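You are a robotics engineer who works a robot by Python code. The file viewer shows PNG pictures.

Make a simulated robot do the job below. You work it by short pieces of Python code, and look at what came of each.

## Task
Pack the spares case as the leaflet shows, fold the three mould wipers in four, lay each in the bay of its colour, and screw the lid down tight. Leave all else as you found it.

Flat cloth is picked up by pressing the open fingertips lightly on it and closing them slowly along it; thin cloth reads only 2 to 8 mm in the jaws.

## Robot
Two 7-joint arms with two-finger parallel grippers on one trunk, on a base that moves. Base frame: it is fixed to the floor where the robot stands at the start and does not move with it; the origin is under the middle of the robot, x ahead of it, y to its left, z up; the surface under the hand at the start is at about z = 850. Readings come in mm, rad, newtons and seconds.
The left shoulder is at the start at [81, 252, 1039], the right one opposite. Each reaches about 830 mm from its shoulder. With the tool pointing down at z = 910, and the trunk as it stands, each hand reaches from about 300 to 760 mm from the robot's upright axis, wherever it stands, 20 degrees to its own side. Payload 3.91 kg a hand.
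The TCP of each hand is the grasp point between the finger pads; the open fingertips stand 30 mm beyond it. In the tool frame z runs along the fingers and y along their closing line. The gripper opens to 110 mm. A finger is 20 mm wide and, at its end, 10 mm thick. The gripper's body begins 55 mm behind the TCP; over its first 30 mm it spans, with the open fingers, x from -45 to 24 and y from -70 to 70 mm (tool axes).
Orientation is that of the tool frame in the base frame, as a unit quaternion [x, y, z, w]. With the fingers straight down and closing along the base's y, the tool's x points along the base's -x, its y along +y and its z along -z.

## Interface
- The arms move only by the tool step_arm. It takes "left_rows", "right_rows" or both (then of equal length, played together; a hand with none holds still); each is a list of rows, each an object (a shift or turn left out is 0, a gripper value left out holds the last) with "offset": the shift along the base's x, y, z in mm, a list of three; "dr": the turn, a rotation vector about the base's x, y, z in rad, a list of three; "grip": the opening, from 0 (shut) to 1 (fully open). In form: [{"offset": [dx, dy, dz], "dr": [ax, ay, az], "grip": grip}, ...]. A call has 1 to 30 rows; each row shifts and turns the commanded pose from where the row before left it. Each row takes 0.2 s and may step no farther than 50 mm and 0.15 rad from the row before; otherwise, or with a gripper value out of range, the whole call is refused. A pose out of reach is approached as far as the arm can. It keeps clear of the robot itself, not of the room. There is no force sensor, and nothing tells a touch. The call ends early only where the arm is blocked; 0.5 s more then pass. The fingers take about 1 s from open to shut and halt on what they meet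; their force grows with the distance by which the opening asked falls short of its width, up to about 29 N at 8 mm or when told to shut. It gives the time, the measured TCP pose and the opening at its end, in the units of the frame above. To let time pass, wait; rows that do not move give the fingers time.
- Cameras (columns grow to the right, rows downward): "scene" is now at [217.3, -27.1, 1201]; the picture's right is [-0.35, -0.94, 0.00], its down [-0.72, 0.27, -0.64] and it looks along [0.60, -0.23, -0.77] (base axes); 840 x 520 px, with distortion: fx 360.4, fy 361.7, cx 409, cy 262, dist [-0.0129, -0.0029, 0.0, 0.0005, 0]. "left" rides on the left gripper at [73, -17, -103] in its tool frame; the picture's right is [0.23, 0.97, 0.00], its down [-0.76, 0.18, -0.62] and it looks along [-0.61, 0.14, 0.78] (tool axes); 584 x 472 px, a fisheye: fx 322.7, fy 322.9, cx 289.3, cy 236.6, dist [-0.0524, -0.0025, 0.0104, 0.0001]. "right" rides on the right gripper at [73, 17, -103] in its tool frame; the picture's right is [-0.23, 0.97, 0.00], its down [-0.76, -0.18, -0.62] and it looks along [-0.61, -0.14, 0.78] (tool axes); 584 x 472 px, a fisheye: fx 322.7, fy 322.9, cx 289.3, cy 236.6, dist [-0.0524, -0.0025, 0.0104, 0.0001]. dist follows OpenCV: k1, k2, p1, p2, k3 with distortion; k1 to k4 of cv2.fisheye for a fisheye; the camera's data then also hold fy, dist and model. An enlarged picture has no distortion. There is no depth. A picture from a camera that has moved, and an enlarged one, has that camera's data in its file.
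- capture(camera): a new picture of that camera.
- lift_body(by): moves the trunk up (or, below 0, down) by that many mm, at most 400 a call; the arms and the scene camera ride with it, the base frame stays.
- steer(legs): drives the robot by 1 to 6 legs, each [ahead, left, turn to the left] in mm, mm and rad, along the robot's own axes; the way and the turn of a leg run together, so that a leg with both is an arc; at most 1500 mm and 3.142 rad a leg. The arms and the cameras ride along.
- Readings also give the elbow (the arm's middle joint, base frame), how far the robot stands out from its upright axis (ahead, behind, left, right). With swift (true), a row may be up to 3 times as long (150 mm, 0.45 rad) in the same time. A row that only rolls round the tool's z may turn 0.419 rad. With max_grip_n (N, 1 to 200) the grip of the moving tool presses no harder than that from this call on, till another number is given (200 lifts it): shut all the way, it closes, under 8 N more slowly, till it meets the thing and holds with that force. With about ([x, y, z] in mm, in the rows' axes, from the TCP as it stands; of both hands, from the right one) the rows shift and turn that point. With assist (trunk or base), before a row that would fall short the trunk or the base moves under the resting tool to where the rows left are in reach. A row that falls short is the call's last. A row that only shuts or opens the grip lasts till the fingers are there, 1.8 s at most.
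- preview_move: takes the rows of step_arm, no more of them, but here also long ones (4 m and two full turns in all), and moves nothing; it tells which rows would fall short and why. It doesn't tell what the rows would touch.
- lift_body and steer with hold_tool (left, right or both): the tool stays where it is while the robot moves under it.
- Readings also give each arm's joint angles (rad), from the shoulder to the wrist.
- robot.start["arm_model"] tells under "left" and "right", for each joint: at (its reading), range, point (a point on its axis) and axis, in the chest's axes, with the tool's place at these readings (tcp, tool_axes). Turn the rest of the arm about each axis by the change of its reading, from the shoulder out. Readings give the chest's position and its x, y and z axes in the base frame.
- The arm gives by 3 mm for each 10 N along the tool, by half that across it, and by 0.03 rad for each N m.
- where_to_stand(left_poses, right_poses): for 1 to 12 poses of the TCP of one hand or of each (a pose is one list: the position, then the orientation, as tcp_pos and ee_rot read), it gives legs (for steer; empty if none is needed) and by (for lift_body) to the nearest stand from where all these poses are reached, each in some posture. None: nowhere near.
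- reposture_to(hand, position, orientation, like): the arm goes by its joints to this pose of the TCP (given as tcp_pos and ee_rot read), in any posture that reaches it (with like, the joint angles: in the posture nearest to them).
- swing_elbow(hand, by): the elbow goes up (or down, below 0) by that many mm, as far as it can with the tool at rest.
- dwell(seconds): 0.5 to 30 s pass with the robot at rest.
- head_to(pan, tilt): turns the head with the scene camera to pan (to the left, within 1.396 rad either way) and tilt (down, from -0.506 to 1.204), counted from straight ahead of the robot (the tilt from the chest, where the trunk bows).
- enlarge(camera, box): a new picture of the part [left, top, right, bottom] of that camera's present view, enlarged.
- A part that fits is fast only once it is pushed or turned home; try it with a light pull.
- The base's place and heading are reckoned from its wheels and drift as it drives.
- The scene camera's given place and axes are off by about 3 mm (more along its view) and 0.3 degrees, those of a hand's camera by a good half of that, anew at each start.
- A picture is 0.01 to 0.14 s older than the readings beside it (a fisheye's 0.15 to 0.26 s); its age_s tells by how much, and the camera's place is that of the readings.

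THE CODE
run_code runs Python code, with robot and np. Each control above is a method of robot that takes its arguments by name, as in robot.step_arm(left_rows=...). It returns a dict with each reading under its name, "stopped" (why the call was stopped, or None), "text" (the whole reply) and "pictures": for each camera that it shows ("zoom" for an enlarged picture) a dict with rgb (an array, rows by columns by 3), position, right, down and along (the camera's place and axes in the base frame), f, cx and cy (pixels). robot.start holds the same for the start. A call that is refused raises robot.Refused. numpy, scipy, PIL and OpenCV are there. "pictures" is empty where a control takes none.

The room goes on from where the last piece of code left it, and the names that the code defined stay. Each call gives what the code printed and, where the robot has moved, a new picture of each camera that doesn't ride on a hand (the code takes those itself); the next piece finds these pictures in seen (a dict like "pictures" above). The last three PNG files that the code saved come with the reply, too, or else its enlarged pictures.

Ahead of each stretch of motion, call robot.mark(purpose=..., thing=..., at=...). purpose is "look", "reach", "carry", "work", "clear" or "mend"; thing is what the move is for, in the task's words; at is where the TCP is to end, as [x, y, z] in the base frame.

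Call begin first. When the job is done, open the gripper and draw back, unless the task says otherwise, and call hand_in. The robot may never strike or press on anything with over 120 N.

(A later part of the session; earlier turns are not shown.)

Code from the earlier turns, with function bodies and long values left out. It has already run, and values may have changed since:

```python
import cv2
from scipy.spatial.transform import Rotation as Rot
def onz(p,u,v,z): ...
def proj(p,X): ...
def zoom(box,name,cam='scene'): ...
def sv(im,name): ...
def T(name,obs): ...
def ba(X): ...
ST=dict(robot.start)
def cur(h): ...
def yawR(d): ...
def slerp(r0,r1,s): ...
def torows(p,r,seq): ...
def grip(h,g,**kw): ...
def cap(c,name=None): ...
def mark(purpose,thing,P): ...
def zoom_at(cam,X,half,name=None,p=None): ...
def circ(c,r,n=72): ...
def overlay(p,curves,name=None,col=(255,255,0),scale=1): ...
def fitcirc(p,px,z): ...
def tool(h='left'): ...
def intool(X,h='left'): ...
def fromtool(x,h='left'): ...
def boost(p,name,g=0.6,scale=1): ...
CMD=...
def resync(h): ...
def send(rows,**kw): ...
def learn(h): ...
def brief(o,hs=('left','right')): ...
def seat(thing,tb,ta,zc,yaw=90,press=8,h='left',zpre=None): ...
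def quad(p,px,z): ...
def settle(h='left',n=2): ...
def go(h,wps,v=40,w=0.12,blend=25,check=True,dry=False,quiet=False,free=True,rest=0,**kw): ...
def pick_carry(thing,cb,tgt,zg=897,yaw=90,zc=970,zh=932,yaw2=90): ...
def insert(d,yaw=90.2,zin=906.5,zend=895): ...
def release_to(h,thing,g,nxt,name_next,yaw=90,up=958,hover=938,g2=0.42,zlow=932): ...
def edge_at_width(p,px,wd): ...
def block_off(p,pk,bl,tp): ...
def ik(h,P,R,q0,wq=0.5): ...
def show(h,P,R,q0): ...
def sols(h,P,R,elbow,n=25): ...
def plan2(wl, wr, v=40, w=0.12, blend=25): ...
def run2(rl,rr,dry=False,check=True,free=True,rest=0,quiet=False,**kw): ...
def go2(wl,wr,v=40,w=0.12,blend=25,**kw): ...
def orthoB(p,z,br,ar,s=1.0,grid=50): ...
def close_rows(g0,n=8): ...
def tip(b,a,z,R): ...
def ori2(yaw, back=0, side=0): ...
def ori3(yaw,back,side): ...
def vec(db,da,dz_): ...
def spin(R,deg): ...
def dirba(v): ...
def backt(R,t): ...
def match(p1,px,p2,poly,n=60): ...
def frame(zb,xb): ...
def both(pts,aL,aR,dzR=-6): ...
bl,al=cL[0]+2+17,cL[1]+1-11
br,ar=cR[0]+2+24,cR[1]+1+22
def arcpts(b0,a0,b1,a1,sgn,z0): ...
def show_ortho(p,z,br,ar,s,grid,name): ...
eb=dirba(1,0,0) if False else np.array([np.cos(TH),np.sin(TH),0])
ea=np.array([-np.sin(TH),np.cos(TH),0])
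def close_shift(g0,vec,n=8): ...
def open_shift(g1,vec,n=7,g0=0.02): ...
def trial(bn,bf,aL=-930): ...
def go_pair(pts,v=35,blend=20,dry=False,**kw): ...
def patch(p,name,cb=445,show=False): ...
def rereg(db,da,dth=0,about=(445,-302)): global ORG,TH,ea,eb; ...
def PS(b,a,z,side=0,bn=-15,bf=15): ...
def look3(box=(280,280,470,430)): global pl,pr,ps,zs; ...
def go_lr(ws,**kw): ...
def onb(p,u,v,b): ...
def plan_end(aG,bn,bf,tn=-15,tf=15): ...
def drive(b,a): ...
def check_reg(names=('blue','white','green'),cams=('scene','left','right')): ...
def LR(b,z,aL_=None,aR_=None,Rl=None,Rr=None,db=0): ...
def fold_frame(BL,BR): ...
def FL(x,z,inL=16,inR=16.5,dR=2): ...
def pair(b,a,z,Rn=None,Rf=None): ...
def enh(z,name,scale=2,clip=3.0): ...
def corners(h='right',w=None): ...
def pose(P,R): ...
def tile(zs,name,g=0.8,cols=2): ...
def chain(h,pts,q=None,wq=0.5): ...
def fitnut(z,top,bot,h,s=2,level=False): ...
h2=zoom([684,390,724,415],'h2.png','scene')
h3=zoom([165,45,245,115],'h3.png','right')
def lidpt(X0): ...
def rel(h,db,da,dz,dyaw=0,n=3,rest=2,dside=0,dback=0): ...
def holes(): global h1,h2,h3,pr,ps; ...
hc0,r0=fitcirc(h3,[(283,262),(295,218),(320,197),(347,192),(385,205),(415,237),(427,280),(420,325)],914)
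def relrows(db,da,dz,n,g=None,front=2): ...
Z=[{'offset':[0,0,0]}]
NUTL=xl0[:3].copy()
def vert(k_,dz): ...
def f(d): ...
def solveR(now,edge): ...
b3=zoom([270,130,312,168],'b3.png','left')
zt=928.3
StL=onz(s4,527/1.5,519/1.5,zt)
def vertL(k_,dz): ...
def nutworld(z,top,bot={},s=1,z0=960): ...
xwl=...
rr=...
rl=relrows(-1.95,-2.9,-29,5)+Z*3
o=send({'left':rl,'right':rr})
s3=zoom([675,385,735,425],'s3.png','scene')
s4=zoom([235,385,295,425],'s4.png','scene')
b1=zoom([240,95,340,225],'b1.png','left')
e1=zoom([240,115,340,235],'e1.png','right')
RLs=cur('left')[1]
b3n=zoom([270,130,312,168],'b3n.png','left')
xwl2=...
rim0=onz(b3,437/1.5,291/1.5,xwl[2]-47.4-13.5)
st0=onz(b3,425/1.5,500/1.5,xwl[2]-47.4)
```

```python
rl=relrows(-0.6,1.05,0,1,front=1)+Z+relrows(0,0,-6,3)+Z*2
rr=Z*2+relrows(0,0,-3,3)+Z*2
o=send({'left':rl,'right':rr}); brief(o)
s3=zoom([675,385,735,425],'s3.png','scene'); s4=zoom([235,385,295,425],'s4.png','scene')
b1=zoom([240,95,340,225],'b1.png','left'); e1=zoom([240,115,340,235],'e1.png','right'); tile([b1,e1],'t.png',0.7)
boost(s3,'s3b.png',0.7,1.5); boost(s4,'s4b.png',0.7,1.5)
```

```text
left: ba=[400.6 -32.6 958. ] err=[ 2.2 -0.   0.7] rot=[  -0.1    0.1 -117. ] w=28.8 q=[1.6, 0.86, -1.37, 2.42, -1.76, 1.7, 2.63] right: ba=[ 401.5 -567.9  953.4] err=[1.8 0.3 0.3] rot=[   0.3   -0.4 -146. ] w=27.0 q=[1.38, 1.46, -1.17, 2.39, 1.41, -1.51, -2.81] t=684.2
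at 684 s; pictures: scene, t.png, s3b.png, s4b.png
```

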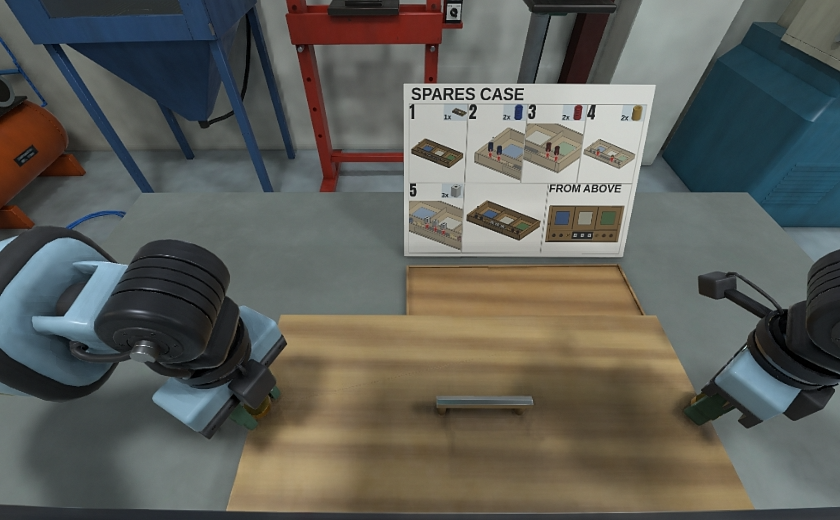

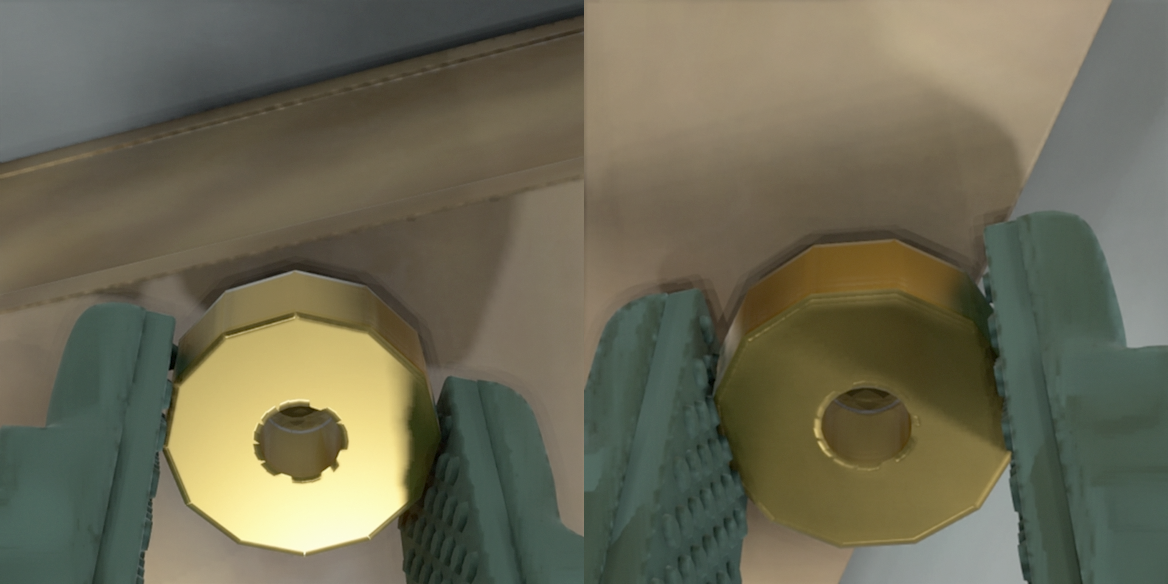

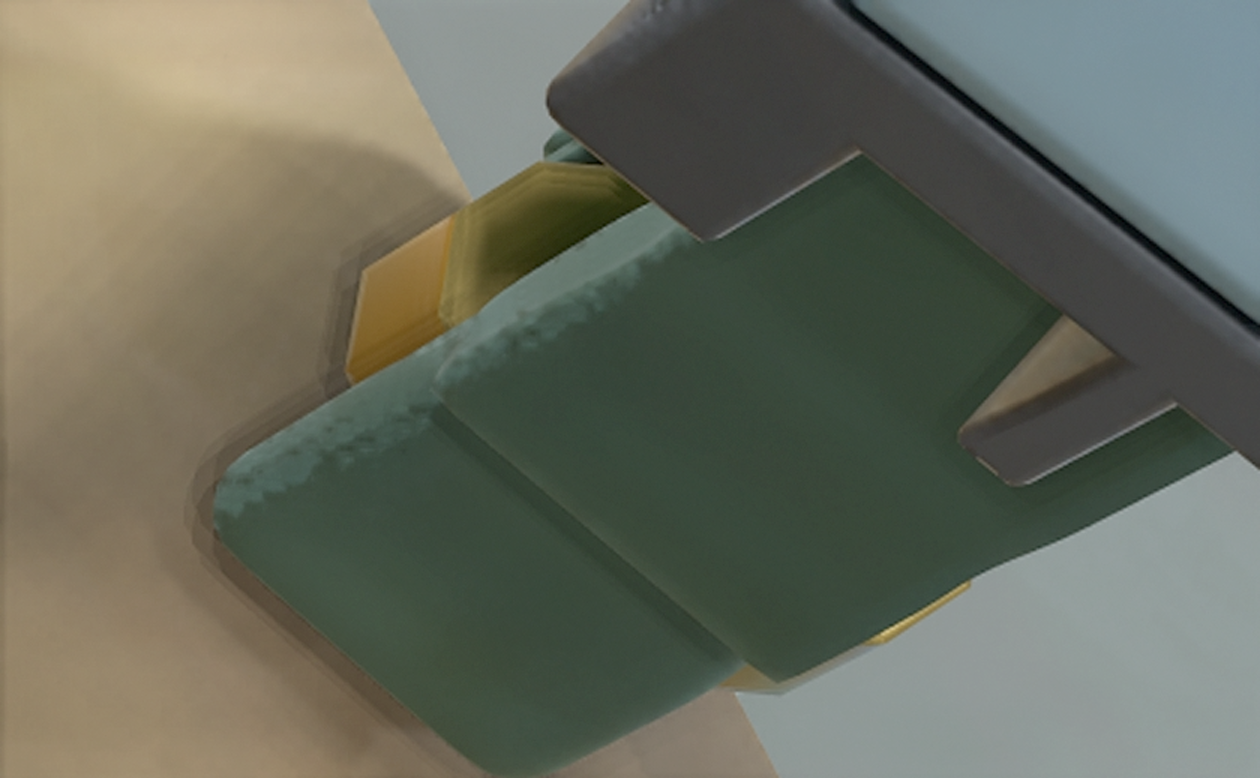

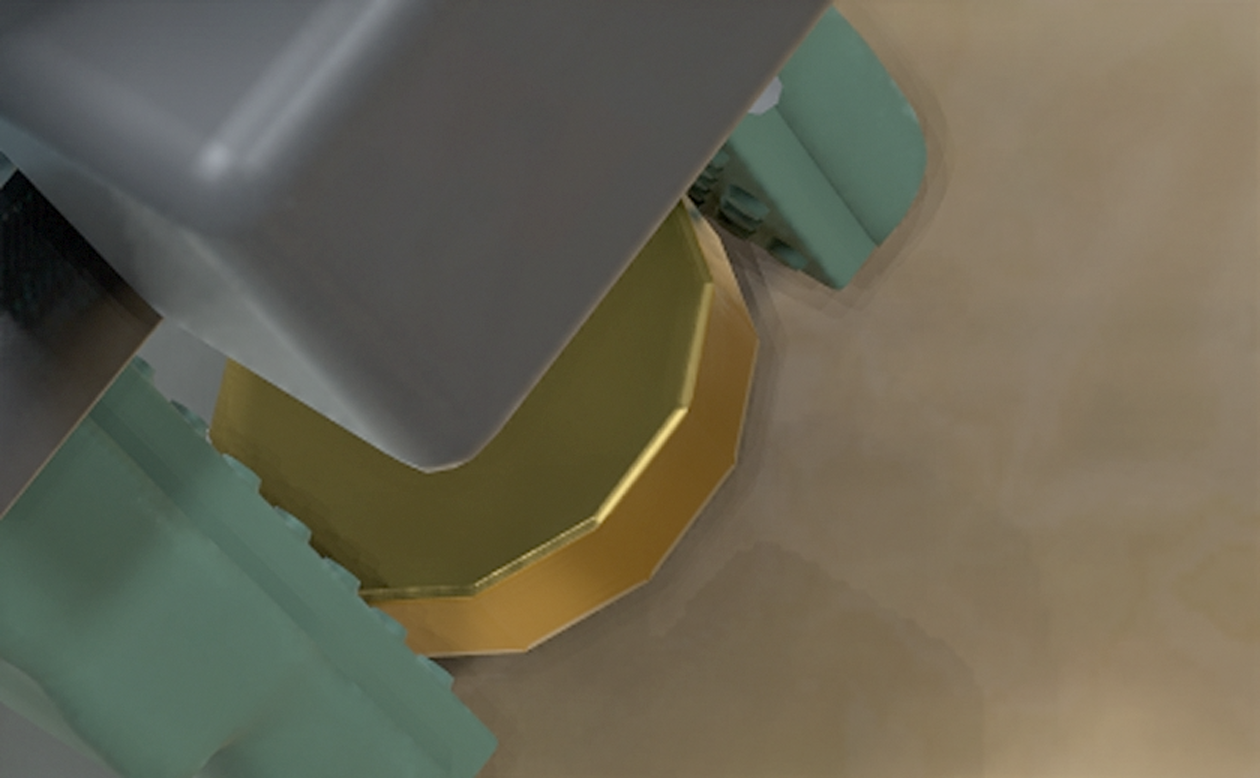

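```python
o=send({'left':relrows(0,0,-7,3)+Z*2,'right':relrows(0,0,-5,3)+Z*2}); brief(o)
def bores(name='t.png'):
    global bl,br
    bl=zoom([255,160,325,240],'bl.png','left'); br=zoom([255,160,325,240],'br.png','right'); tile([bl,br],name,0.6)
s3=zoom([675,385,735,425],'s3.png','scene'); s4=zoom([235,385,295,425],'s4.png','scene')
bores(); boost(s3,'s3b.png',0.7,1.5); boost(s4,'s4b.png',0.7,1.5)
```

```text
left: ba=[400.  -34.1 954.3] err=[ 1.6 -1.6  4. ] rot=[   0.    -0.1 -117. ] w=28.8 q=[1.58, 0.86, -1.38, 2.42, -1.78, 1.69, 2.62] right: ba=[ 401.7 -567.3  950. ] err=[2.  0.9 1.9] rot=[   0.2   -0.3 -146. ] w=27.0 q=[1.37, 1.45, -1.17, 2.38, 1.41, -1.51, -2.81] t=685.3
at 685 s; pictures: scene, t.png, s3b.png, s4b.png
```

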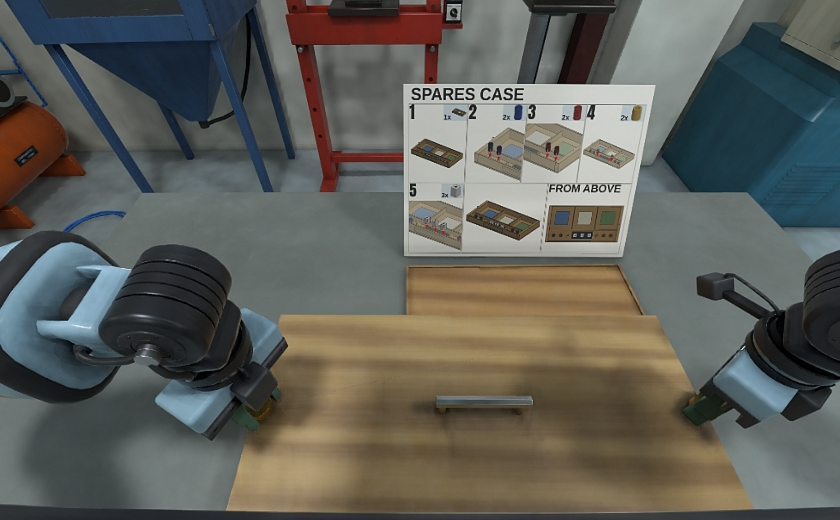

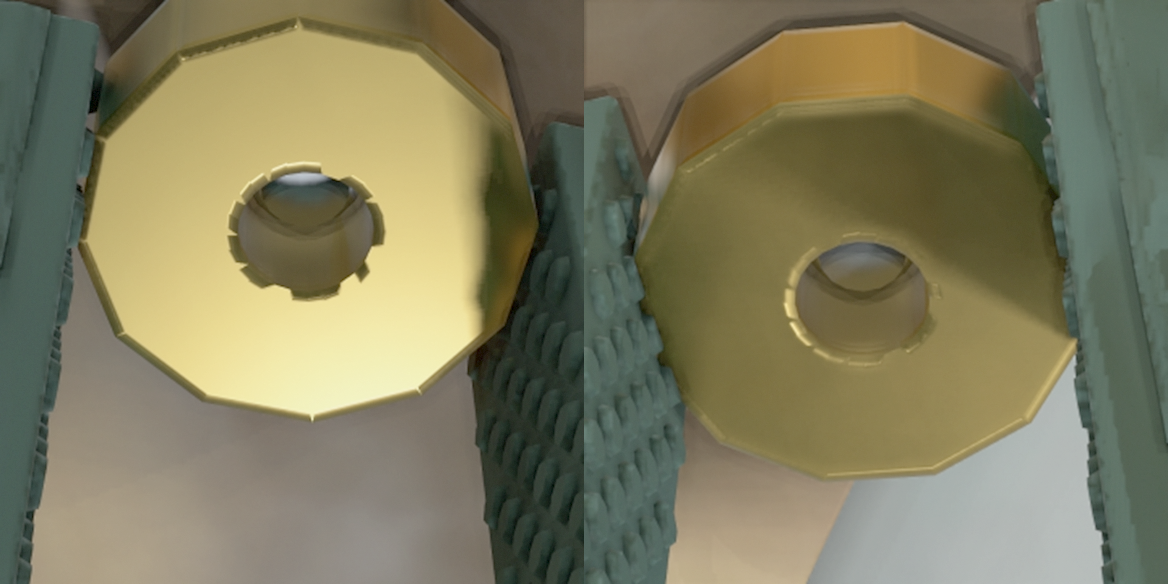

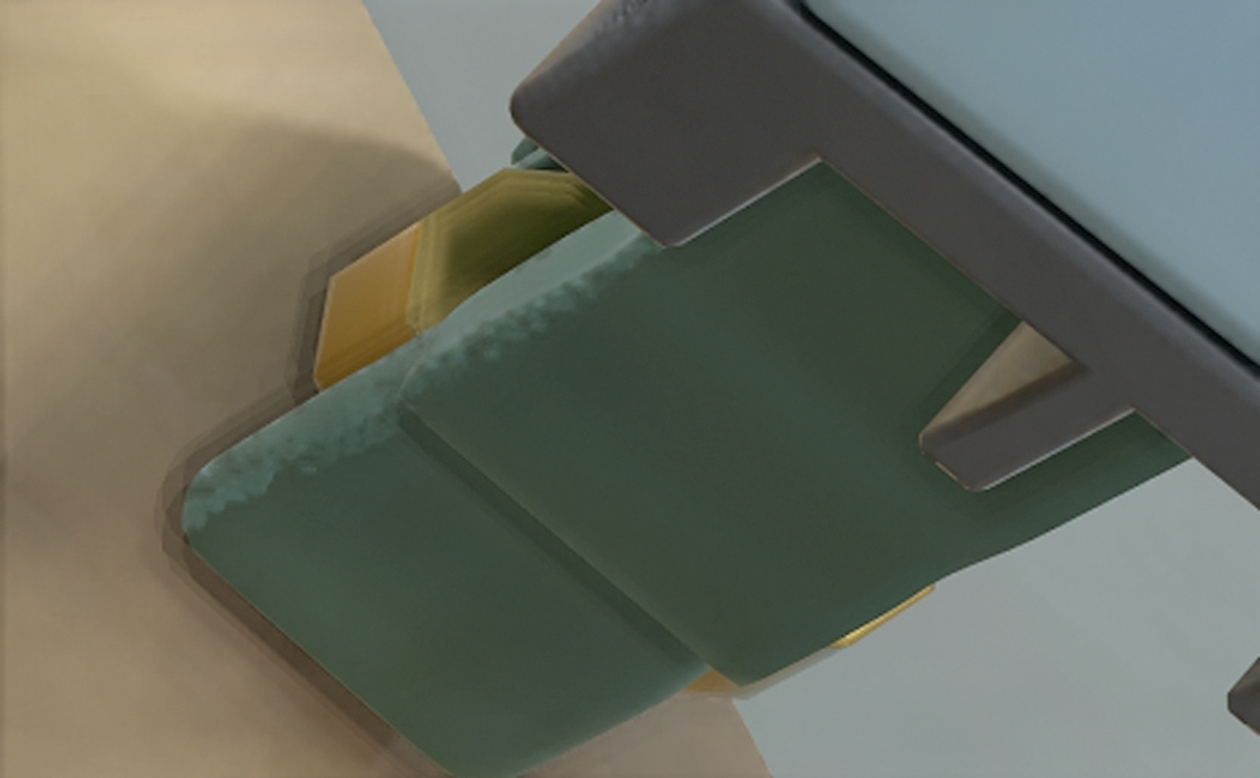

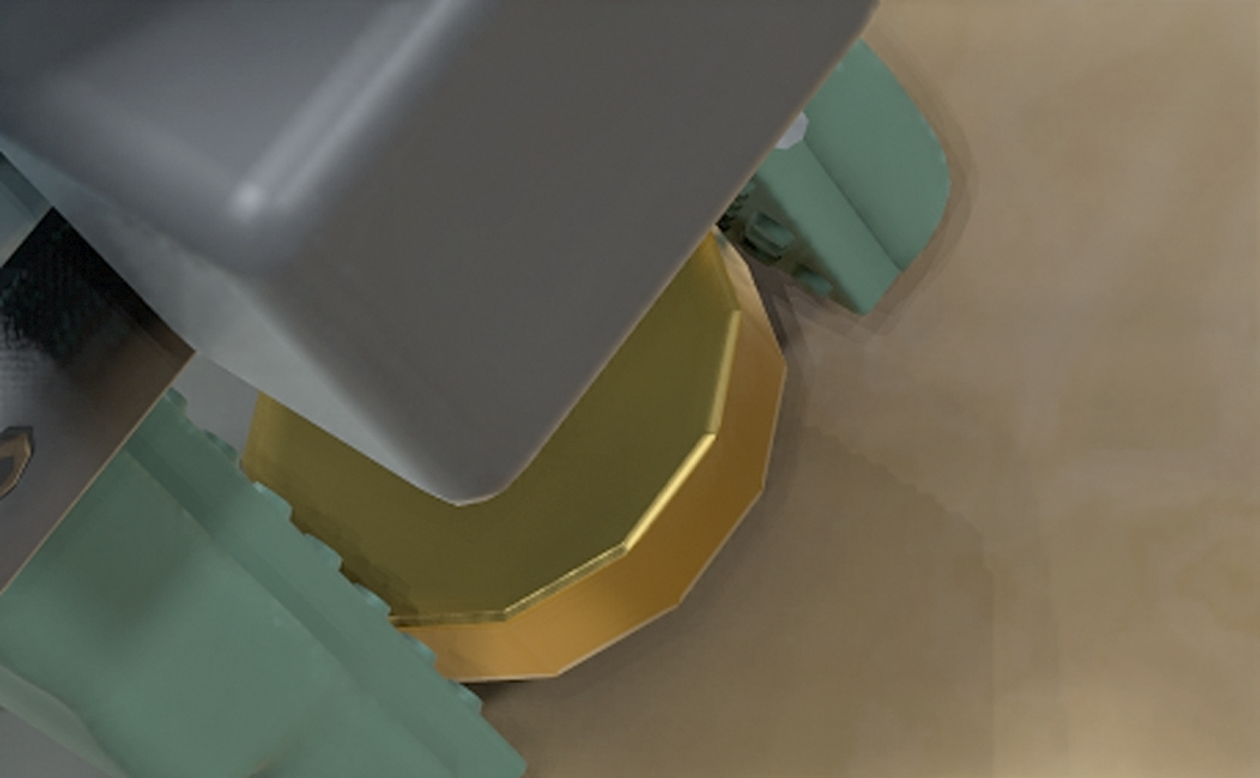

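```python
topR={0:(392,212),1:(648,197),2:(868,285),4:(985,682),5:(893,847),6:(703,950),7:(478,963),8:(277,885),10:(100,530),11:(195,330)}
botR={0:(400,66),1:(642,48),2:(855,142),11:(210,188)}
topL={0:(598,33),1:(843,90),2:(1015,242),3:(1078,440),5:(843,787),6:(625,840),7:(412,803),8:(238,670),9:(160,485),10:(200,277),11:(360,108)}
botL={2:(1000,100),10:(208,128)}
MOUNT={'left':np.array([73,-17,-103.]),'right':np.array([73,17,-103.])}
for h,z,t_,b_ in (('left',bl,topL,botL),('right',br,topR,botR)):
    x=nutworld(z,t_,b_,2,935); Rr=cur(h)[1]
    print(h,'in tool',np.round(Rr.inv().apply(x[:3]-np.array(z['position']))+MOUNT[h],2).tolist())
def rollrows(h,deg,step=0.36,ease=True):
    Rr=CMD[h][1]; ax=Rr.apply([0,0,1]); tot=np.radians(deg); n=int(np.ceil(abs(tot)/step+(1 if ease else 0))); w=np.ones(n)
    if ease and n>2: w[0]=w[-1]=0.5
    return [{'offset':[0,0,0],'dr':[float(v) for v in ax*tot*wi/w.sum()]} for wi in w]
for h in ('left','right'):
    ax=CMD[h][1].apply([0,0,1]); print(h,'axis',np.round([ax@eb,ax@ea,ax[2]],4).tolist())
    for d in (300,315,330):
        print(h,d,robot.preview_move(**{h+'_rows':rollrows(h,d)})['text'][:200])
```

```text
nut top [401.  -31.1 933.7] angle 78.5 rms 1.73
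left in tool [2.62, 0.98, 20.8]
nut top [ 399.6 -568.3  932.7] angle 40.0 rms 2.19
right in tool [-1.27, -0.97, 18.6]
left axis [-0.0, 0.0, -1.0]
left 300 every row is in reach
left 315 every row is in reach
left 330 every row is in reach
right axis [0.0026, -0.0025, -1.0]
right 300 every row is in reach
right 315 every row is in reach
right 330 every row is in reach
at 685 s; pictures: scene
```

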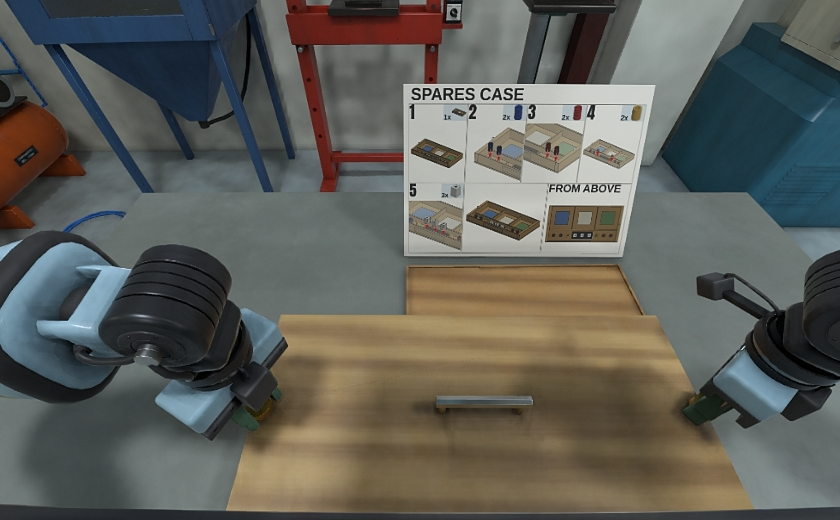

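```python
fl=zoom([240,140,340,240],'fl.png','left'); fr=zoom([240,140,340,240],'fr.png','right')
ims=[]
for h,z in (('left',fl),('right',fr)):
    Rr=cur(h)[1]; P=np.array(z['position'])-Rr.apply(MOUNT[h]); w=ST[h+'_width']
    im=cv2.resize((255*(np.asarray(z['rgb'])/255.)**0.6).astype(np.uint8),None,fx=1.5,fy=1.5,interpolation=cv2.INTER_CUBIC)
    for sx in(-10,10):
        for sy in(-1,1):
            u,v=proj(z,P+Rr.apply([sx,sy*(w/2+1),30]))[0]*1.5; cv2.circle(im,(int(u),int(v)),3,(255,0,0),-1)
    ims.append(im)
sv(np.hstack(ims),'t.png')
```

```text
at 685 s; pictures: fl.png, fr.png, t.png
```

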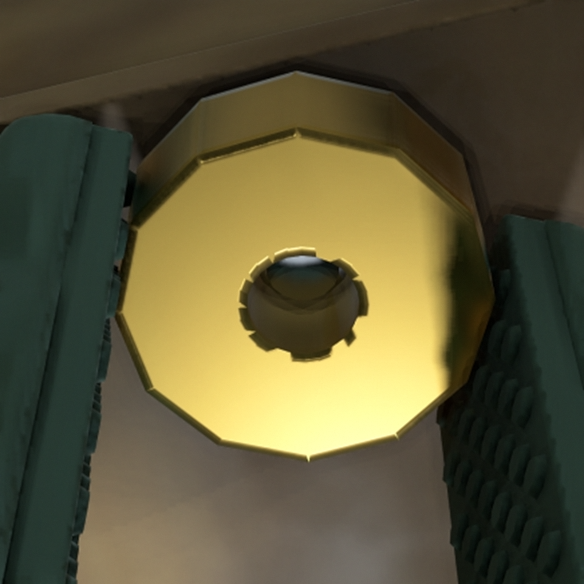

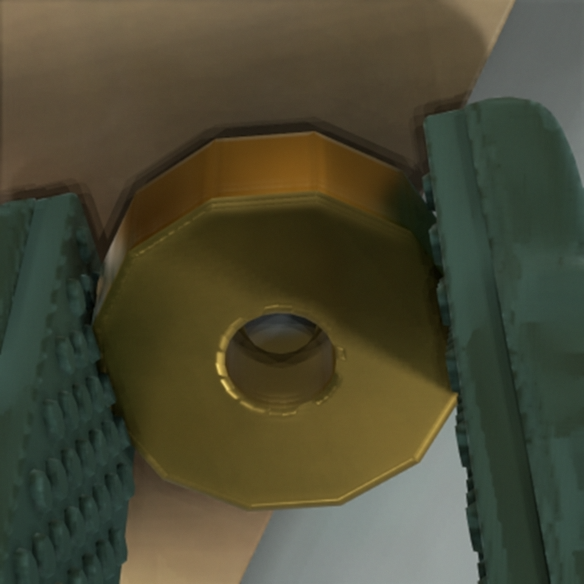

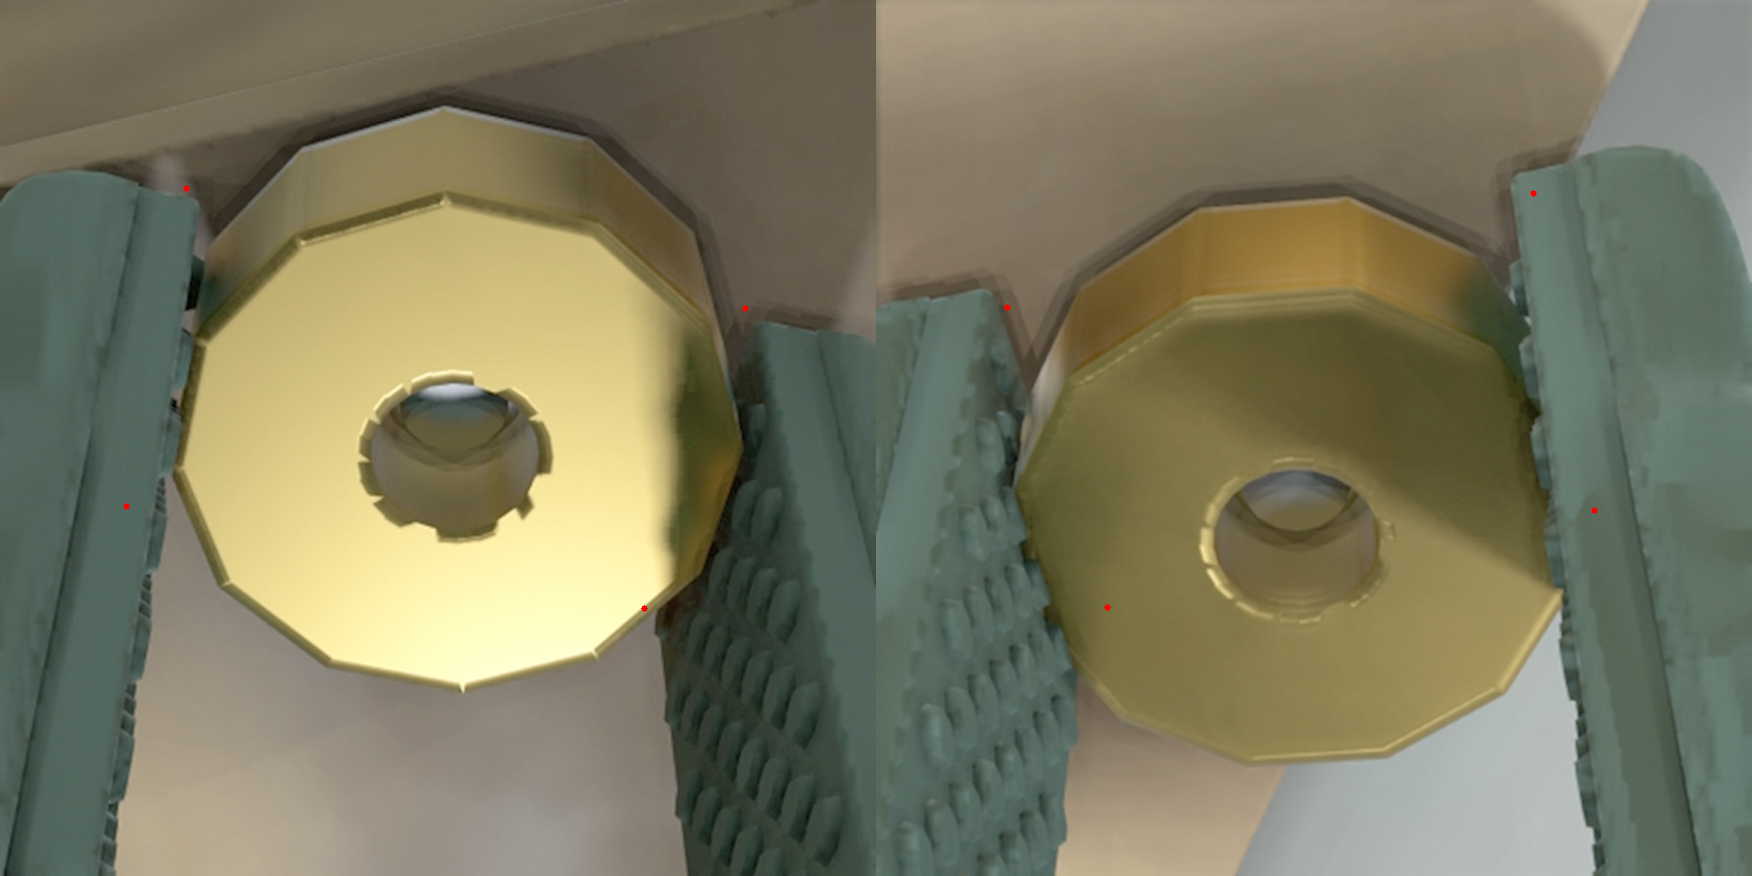

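```python
ECC={'left':np.array([2.9,0,0]),'right':np.array([-2.0,0,0])}
def screwrows(h,deg,dz=0,n=None,ecc=None,step=0.148):
    ecc=ECC[h] if ecc is None else ecc
    Rr=CMD[h][1]; tot=np.radians(deg); n=n or int(np.ceil(abs(tot)/step+1)); w=np.ones(n); w[0]=w[-1]=0.5; w/=w.sum(); rows=[]
    for wi in w:
        dr=np.array([0,0,-tot*wi]); Rn=Rot.from_rotvec(dr)*Rr
        d=Rr.apply(ecc)-Rn.apply(ecc); d[2]=dz*wi
        rows.append({'offset':[float(v) for v in d],'dr':[float(v) for v in dr]}); Rr=Rn
    return rows
robot.mark(purpose='work',thing='thumb nuts of the lid',at=[float(v) for v in cur('right')[0]-[0,0,4]])
rl=screwrows('left',170,-0.5); rr=screwrows('right',170,-1.5); print(len(rl))
o=send({'left':rl+Z,'right':rr+Z}); brief(o)
bores()
```

```text
22
left: ba=[401.5 -27.9 954.2] err=[ 0.9 -0.8  4.4] rot=[-0.3  0.1 73.2] w=28.8 q=[1.74, 0.89, -1.55, 2.42, -1.74, 1.57, -0.34] right: ba=[ 398.6 -569.4  949.6] err=[2.  1.3 3. ] rot=[-0.2 -0.1 44.1] w=27.0 q=[1.37, 1.47, -1.17, 2.39, 1.41, -1.5, 0.14] t=690.1
at 690 s; pictures: scene, bl.png, br.png, t.png
```

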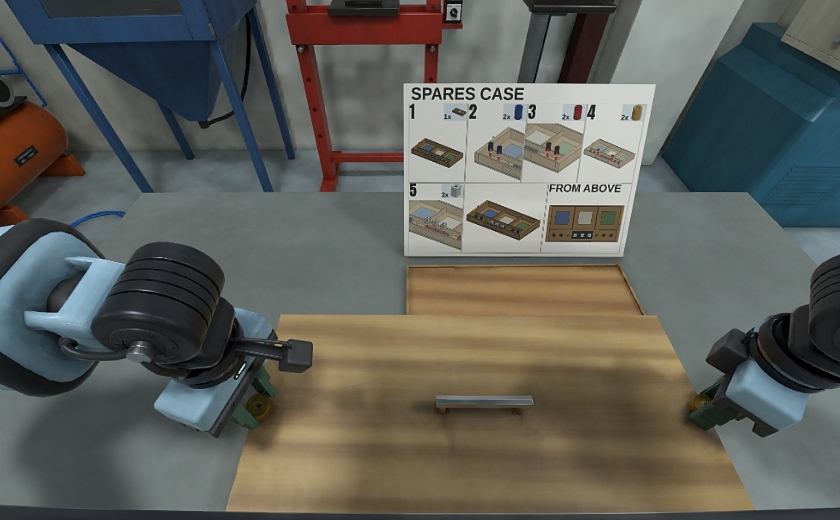

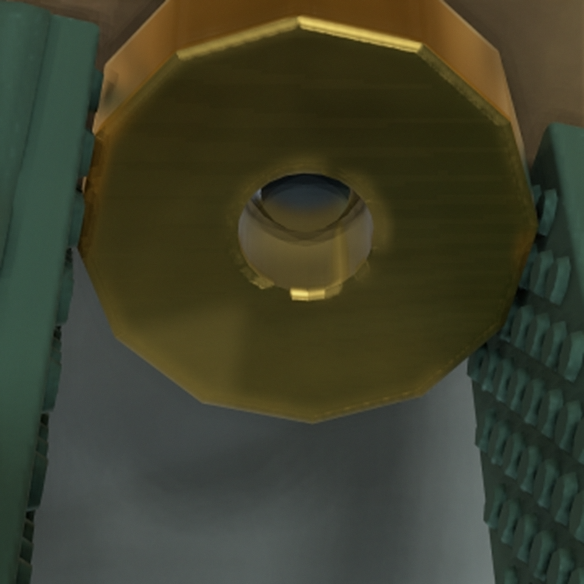

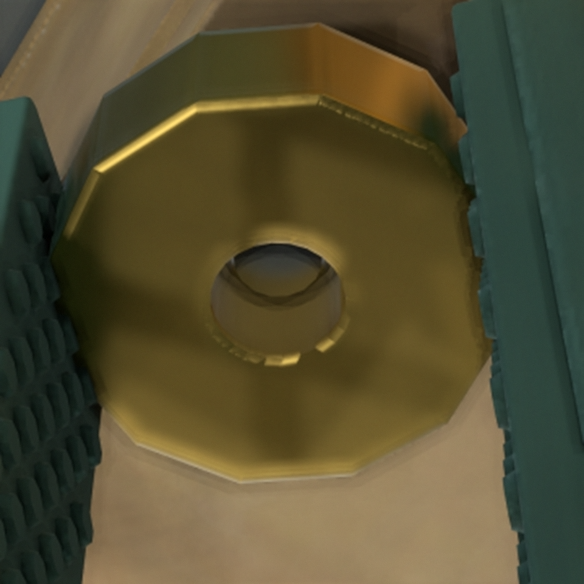

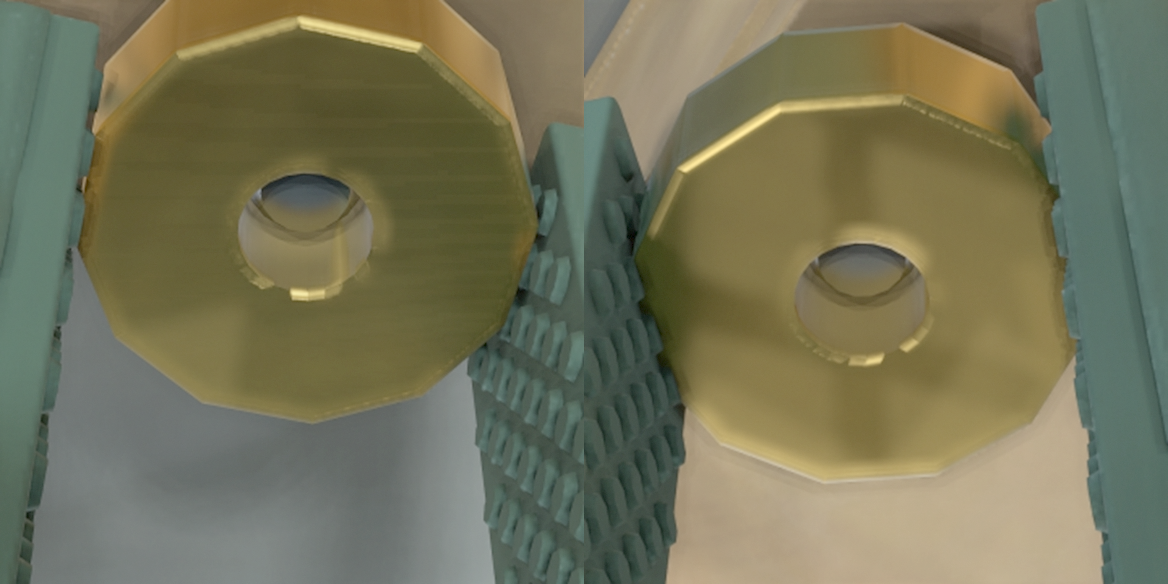

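```python
rl=screwrows('left',148,1.0,n=19); rr=screwrows('right',150,1.0,n=19)
o=send({'left':rl,'right':rr}); brief(o)
def shiftrow(h,v,g=None):
    d=CMD[h][1].apply([v[0],v[1],0]); d[2]=v[2]; r={'offset':[float(x) for x in d]}
    if g is not None: r['grip']=g
    return r
op=[{'offset':[0,0,0],'grip':0.38}]
rl=op+[shiftrow('left',[2.9,0,-1.0])]; rr=op+[shiftrow('right',[-2.0,0,0.5])]
bl_=rollrows('left',-330.4,0.40); br_=rollrows('right',-321.4,0.39)
print(len(bl_),len(br_))
o=send({'left':rl+bl_+Z,'right':rr+br_+Z}); brief(o)
bl=zoom([250,150,330,240],'bl.png','left'); br=zoom([250,150,330,240],'br.png','right'); tile([bl,br],'t.png',0.6)
```

```text
left: ba=[400.6 -33.6 952.3] err=[ 0.2 -0.8  1.5] rot=[ -0.1  -0.  -74.8] w=28.8 q=[1.85, 0.87, -1.66, 2.41, -1.73, 1.51, -2.89] right: ba=[ 400.4 -567.1  948.8] err=[1.8 0.3 1.2] rot=[   0.    -0.3 -106.2] w=27.0 q=[1.26, 1.45, -1.05, 2.39, 1.4, -1.52, 2.78] t=694.2
16 16
left: ba=[401.8 -29.3 952.1] err=[2.1 0.7 2.3] rot=[   0.1    0.1 -104.3] w=42.0 q=[1.57, 0.86, -1.37, 2.42, -1.79, 1.7, 2.83] right: ba=[ 398.8 -569.5  947.8] err=[ 0.8 -0.2 -0.3] rot=[   0.2    0.  -144.4] w=42.4 q=[1.3, 1.46, -1.1, 2.38, 1.4, -1.5, -2.85] t=698.4
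at 698 s; pictures: scene, bl.png, br.png, t.png
```

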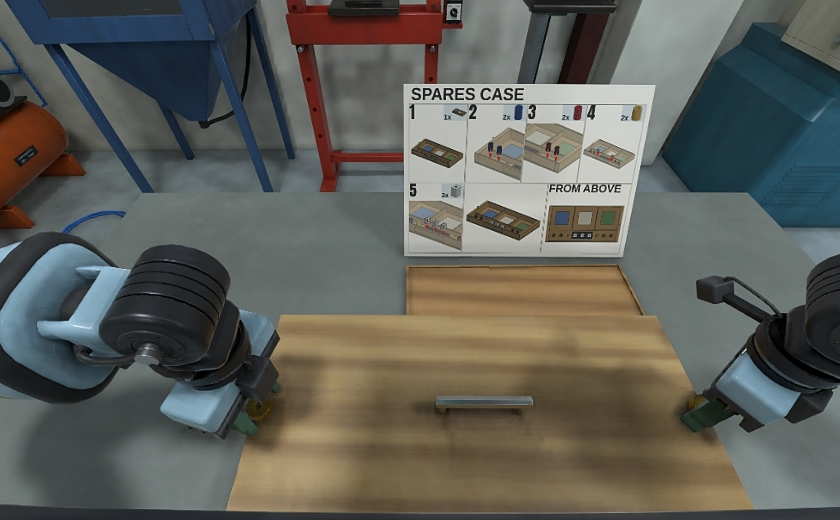

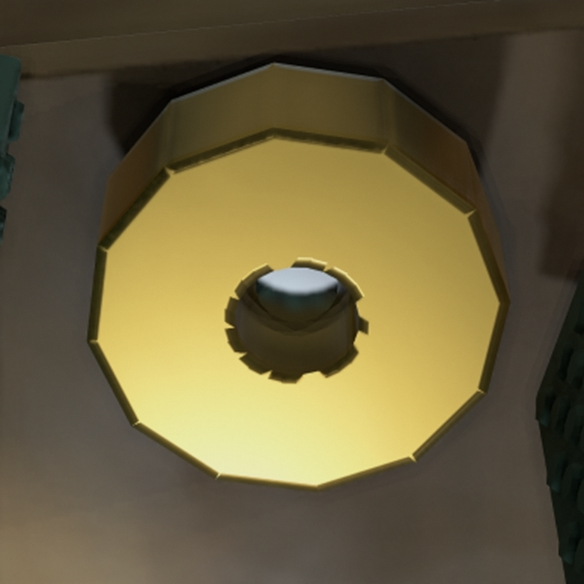

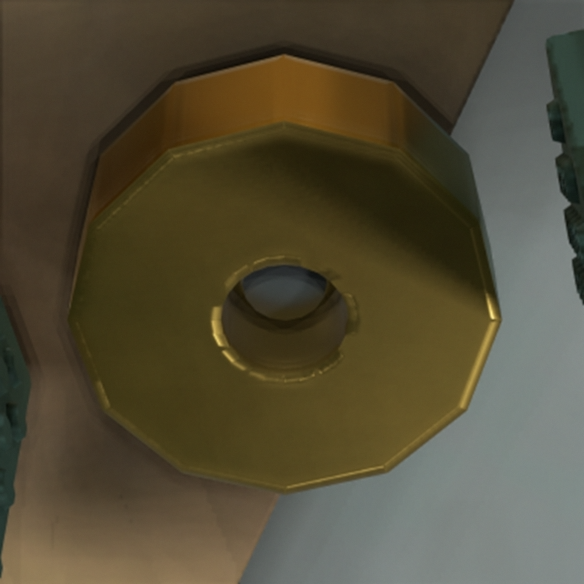

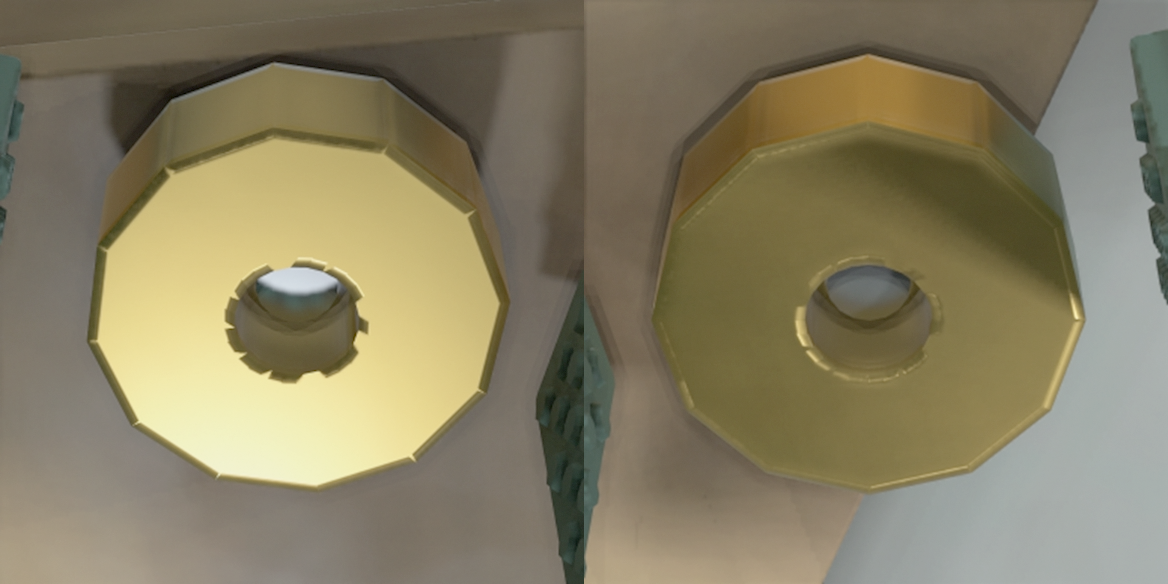

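```python
BIAS={'left':np.array([-0.3,1.0,0]),'right':np.array([0.7,-1.0,0])}
def centre(h,z,top,bot={}):
    x=nutworld(z,dict(enumerate(top)),bot,1,932); Rr=cur(h)[1]
    t=Rr.inv().apply(x[:3]-np.array(z['position']))+MOUNT[h]-BIAS[h]
    v=Rr.inv().apply([np.cos(x[3]),np.sin(x[3]),0]); fl=(np.degrees(np.arctan2(v[1],v[0]))+15+15)%30-15
    print(h,'nut in tool',np.round(t,2).tolist(),'flat off by',round(fl,1)); return t,fl,x
tL,fL,xL=centre('left',bl,[(274,127),(386,145),(473,208),(509,303),(485,392),(414,461),(318,491),(218,479),(133,426),(88,342),(99,246),(167,168)],{0:(275,62),1:(384,79),11:(171,101)})
tR,fR,xR=centre('right',br,[(284,122),(397,148),(478,222),(501,320),(466,410),(386,472),(287,493),(183,472),(104,410),(68,318),(90,220),(168,150)],{0:(285,54),1:(395,81),11:(175,82)})
for z,x in ((bl,xL),(br,xR)):
    d=x[:3]-np.array(z['position']); d[2]=0; d/=np.linalg.norm(d)
    print([ (dd,np.round(proj(z,x[:3]+d*3.95-[0,0,dd+0.9])[0][1]),np.round(proj(z,x[:3]+d*3.1-[0,0,dd])[0][1])) for dd in (3,4,5,6,7)])
```

```text
nut top [401.  -31.1 932.4] angle 95.0 rms 1.14
left nut in tool [-0.51, -0.19, 19.89] flat off by -4.4
nut top [ 399.3 -569.3  931.4] angle 22.5 rms 1.19
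right nut in tool [-0.11, 0.86, 16.84] flat off by -2.0
[(3, np.float64(339.0), np.float64(336.0)), (4, np.float64(332.0), np.float64(329.0)), (5, np.float64(325.0), np.float64(322.0)), (6, np.float64(318.0), np.float64(315.0)), (7, np.float64(311.0), np.float64(308.0))]
[(3, np.float64(338.0), np.float64(334.0)), (4, np.float64(330.0), np.float64(327.0)), (5, np.float64(323.0), np.float64(319.0)), (6, np.float64(316.0), np.float64(312.0)), (7, np.float64(308.0), np.float64(305.0))]
at 698 s; pictures: none, as the robot has not moved
```

```python
def stroke(hs,deg=330,pre=None,step=0.40):
    rows={h:([pre[h]] if pre else [])+[{'offset':[0,0,0],'grip':0.0}]+rollrows(h,deg,step) for h in hs}
    o=send(rows); brief(o,hs); return o
def back(hs,deg=330,dz=None):
    rows={h:[{'offset':[0,0,0],'grip':0.36}]+rollrows(h,-deg,0.40) for h in hs}
    o=send(rows); brief(o,hs); return o
def nutpics(name):
    global bl,br
    bl=zoom([250,150,330,240],'bl.png','left'); br=zoom([250,150,330,240],'br.png','right'); return bl,br
both=('left','right'); pics=[]
o=stroke(both,330,{'left':shiftrow('left',[-0.5,-0.2,-1.5],0.32),'right':shiftrow('right',[-0.1,0.8,0],0.32)}); pics+=nutpics('a')
if not o.get('stopped'):
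    back(both)
    o=stroke(both,330,{'left':shiftrow('left',[0,0,-1.1],0.32),'right':shiftrow('right',[0,0,0],0.32)}); pics+=nutpics('b')
tile(pics,'t.png',0.6)
```

```text
left: ba=[400.4 -31.  949.7] err=[ 1.  -0.6  1.4] rot=[ -0.1   0.1 -74.6] w=27.1 q=[1.84, 0.87, -1.67, 2.41, -1.74, 1.5, -2.9] right: ba=[ 399.8 -569.4  946.9] err=[ 1.4  0.6 -1.2] rot=[   0.    -0.1 -114.5] w=27.2 q=[1.22, 1.45, -1.02, 2.38, 1.4, -1.52, 2.91] t=702.6
left: ba=[400.1 -30.1 950.3] err=[0.7 0.3 2. ] rot=[   0.    -0.1 -104.6] w=40.1 q=[1.58, 0.87, -1.38, 2.42, -1.79, 1.69, 2.83] right: ba=[ 399.5 -569.6  948. ] err=[ 1.1  0.4 -0.1] rot=[   0.2   -0.1 -144.4] w=40.2 q=[1.31, 1.46, -1.12, 2.38, 1.4, -1.51, -2.85] t=706.8
left: ba=[401.4 -31.1 950.1] err=[ 2.  -0.7  2.9] rot=[  0.2   0.3 -74.8] w=28.5 q=[1.85, 0.87, -1.68, 2.41, -1.74, 1.5, -2.9] right: ba=[ 400.5 -569.2  947.4] err=[ 2.1  0.7 -0.7] rot=[   0.3    0.  -114.3] w=28.7 q=[1.29, 1.46, -1.1, 2.38, 1.4, -1.5, 2.91] t=711.1
at 711 s; pictures: scene, bl.png, br.png, t.png
```

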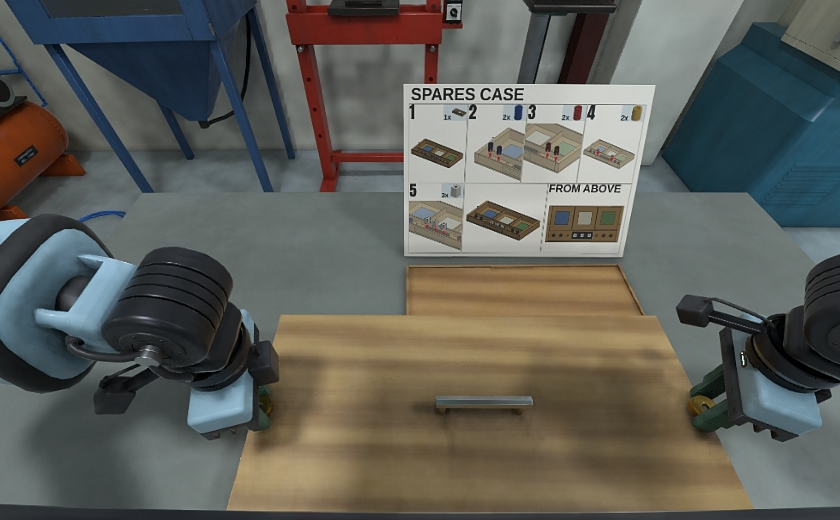

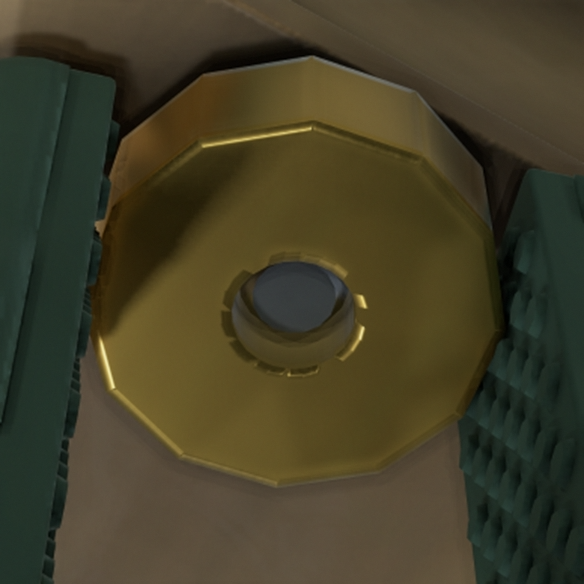

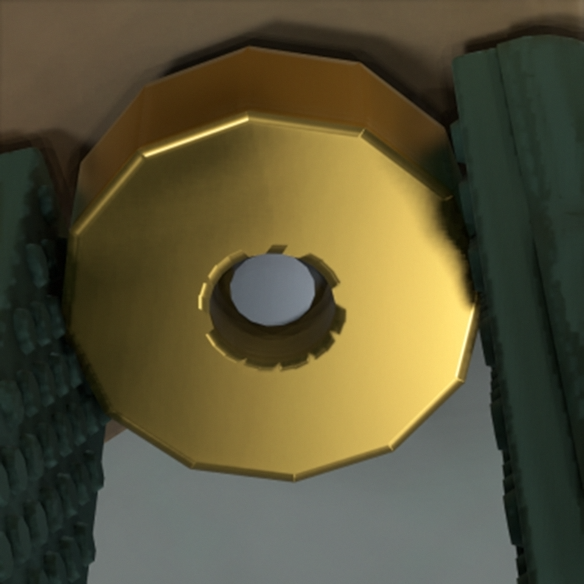

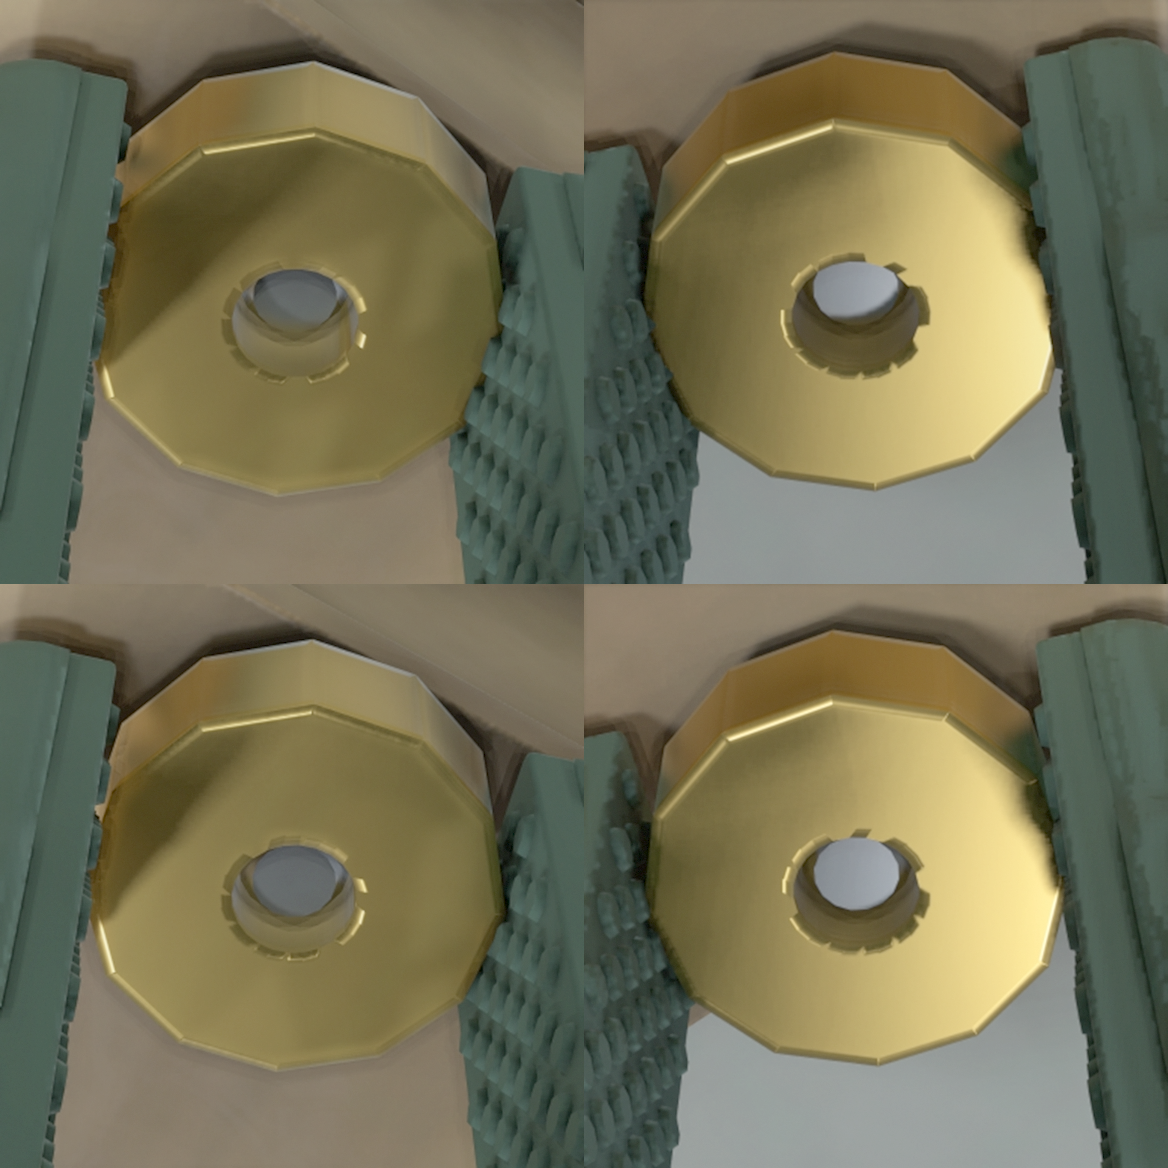

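```python
uh=proj(h3,hc0)[0]
Hh=T('hole',[(h2,291,333),(h3,*uh)]); Ss=T('stud',[(h2,412,278),(h3,333,325)]); prot=Ss[2]-Hh[2]; print('protrusion',prot)
tR,fR,xR=centre('right',br,[(248,112),(364,128),(450,198),(478,300),(462,381),(392,450),(295,481),(193,468),(110,417),(66,330),(72,232),(141,152)][:3]+[],{0:(250,46),1:(361,62),11:(143,86)}) if False else (None,None,None)
xR=nutworld(br,{0:(248,112),1:(364,128),2:(450,198),4:(462,381),5:(392,450),6:(295,481),7:(193,468),8:(110,417),10:(72,232),11:(141,152)},{0:(250,46),1:(361,62),11:(143,86)},1,930)
xL=nutworld(bl,{0:(313,121),1:(420,155),2:(490,232),3:(503,330),4:(460,416),5:(382,470),6:(277,487),7:(181,458),8:(110,390),11:(200,141)},{0:(313,56),1:(416,91),11:(203,74)},1,930)
for z,x,uv in ((bl,xL,(293,297)),(br,xR,(272,289))):
    ds=np.arange(0,6,0.05); e=[np.linalg.norm(proj(z,x[:3]-[0,0,d])[0]-uv) for d in ds]; d=ds[np.argmin(e)]; print('depth',d,'res',min(e),'gap',d-(15-prot),'turns',(d-(15-prot))/1.25)
```

```text
hole [ 480.2 -521.2  913.8] ba [ 399.4 -568.2  913.8] [1.5, 1.5]
stud [ 479.9 -522.1  927.8] ba [ 399.  -569.   927.8] [1.4, 1.4]
protrusion 14.01403309649345
nut top [ 399.8 -569.   928.9] angle 58.6 rms 1.67
nut top [401.1 -31.3 929.2] angle 113.8 rms 1.35
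depth 2.4000000000000004 res 1.465112774210065 gap 1.4140330964934495 turns 1.1312264771947595
depth 2.7 res 1.0936577762294748 gap 1.7140330964934494 turns 1.3712264771947595
at 711 s; pictures: none, as the robot has not moved
```

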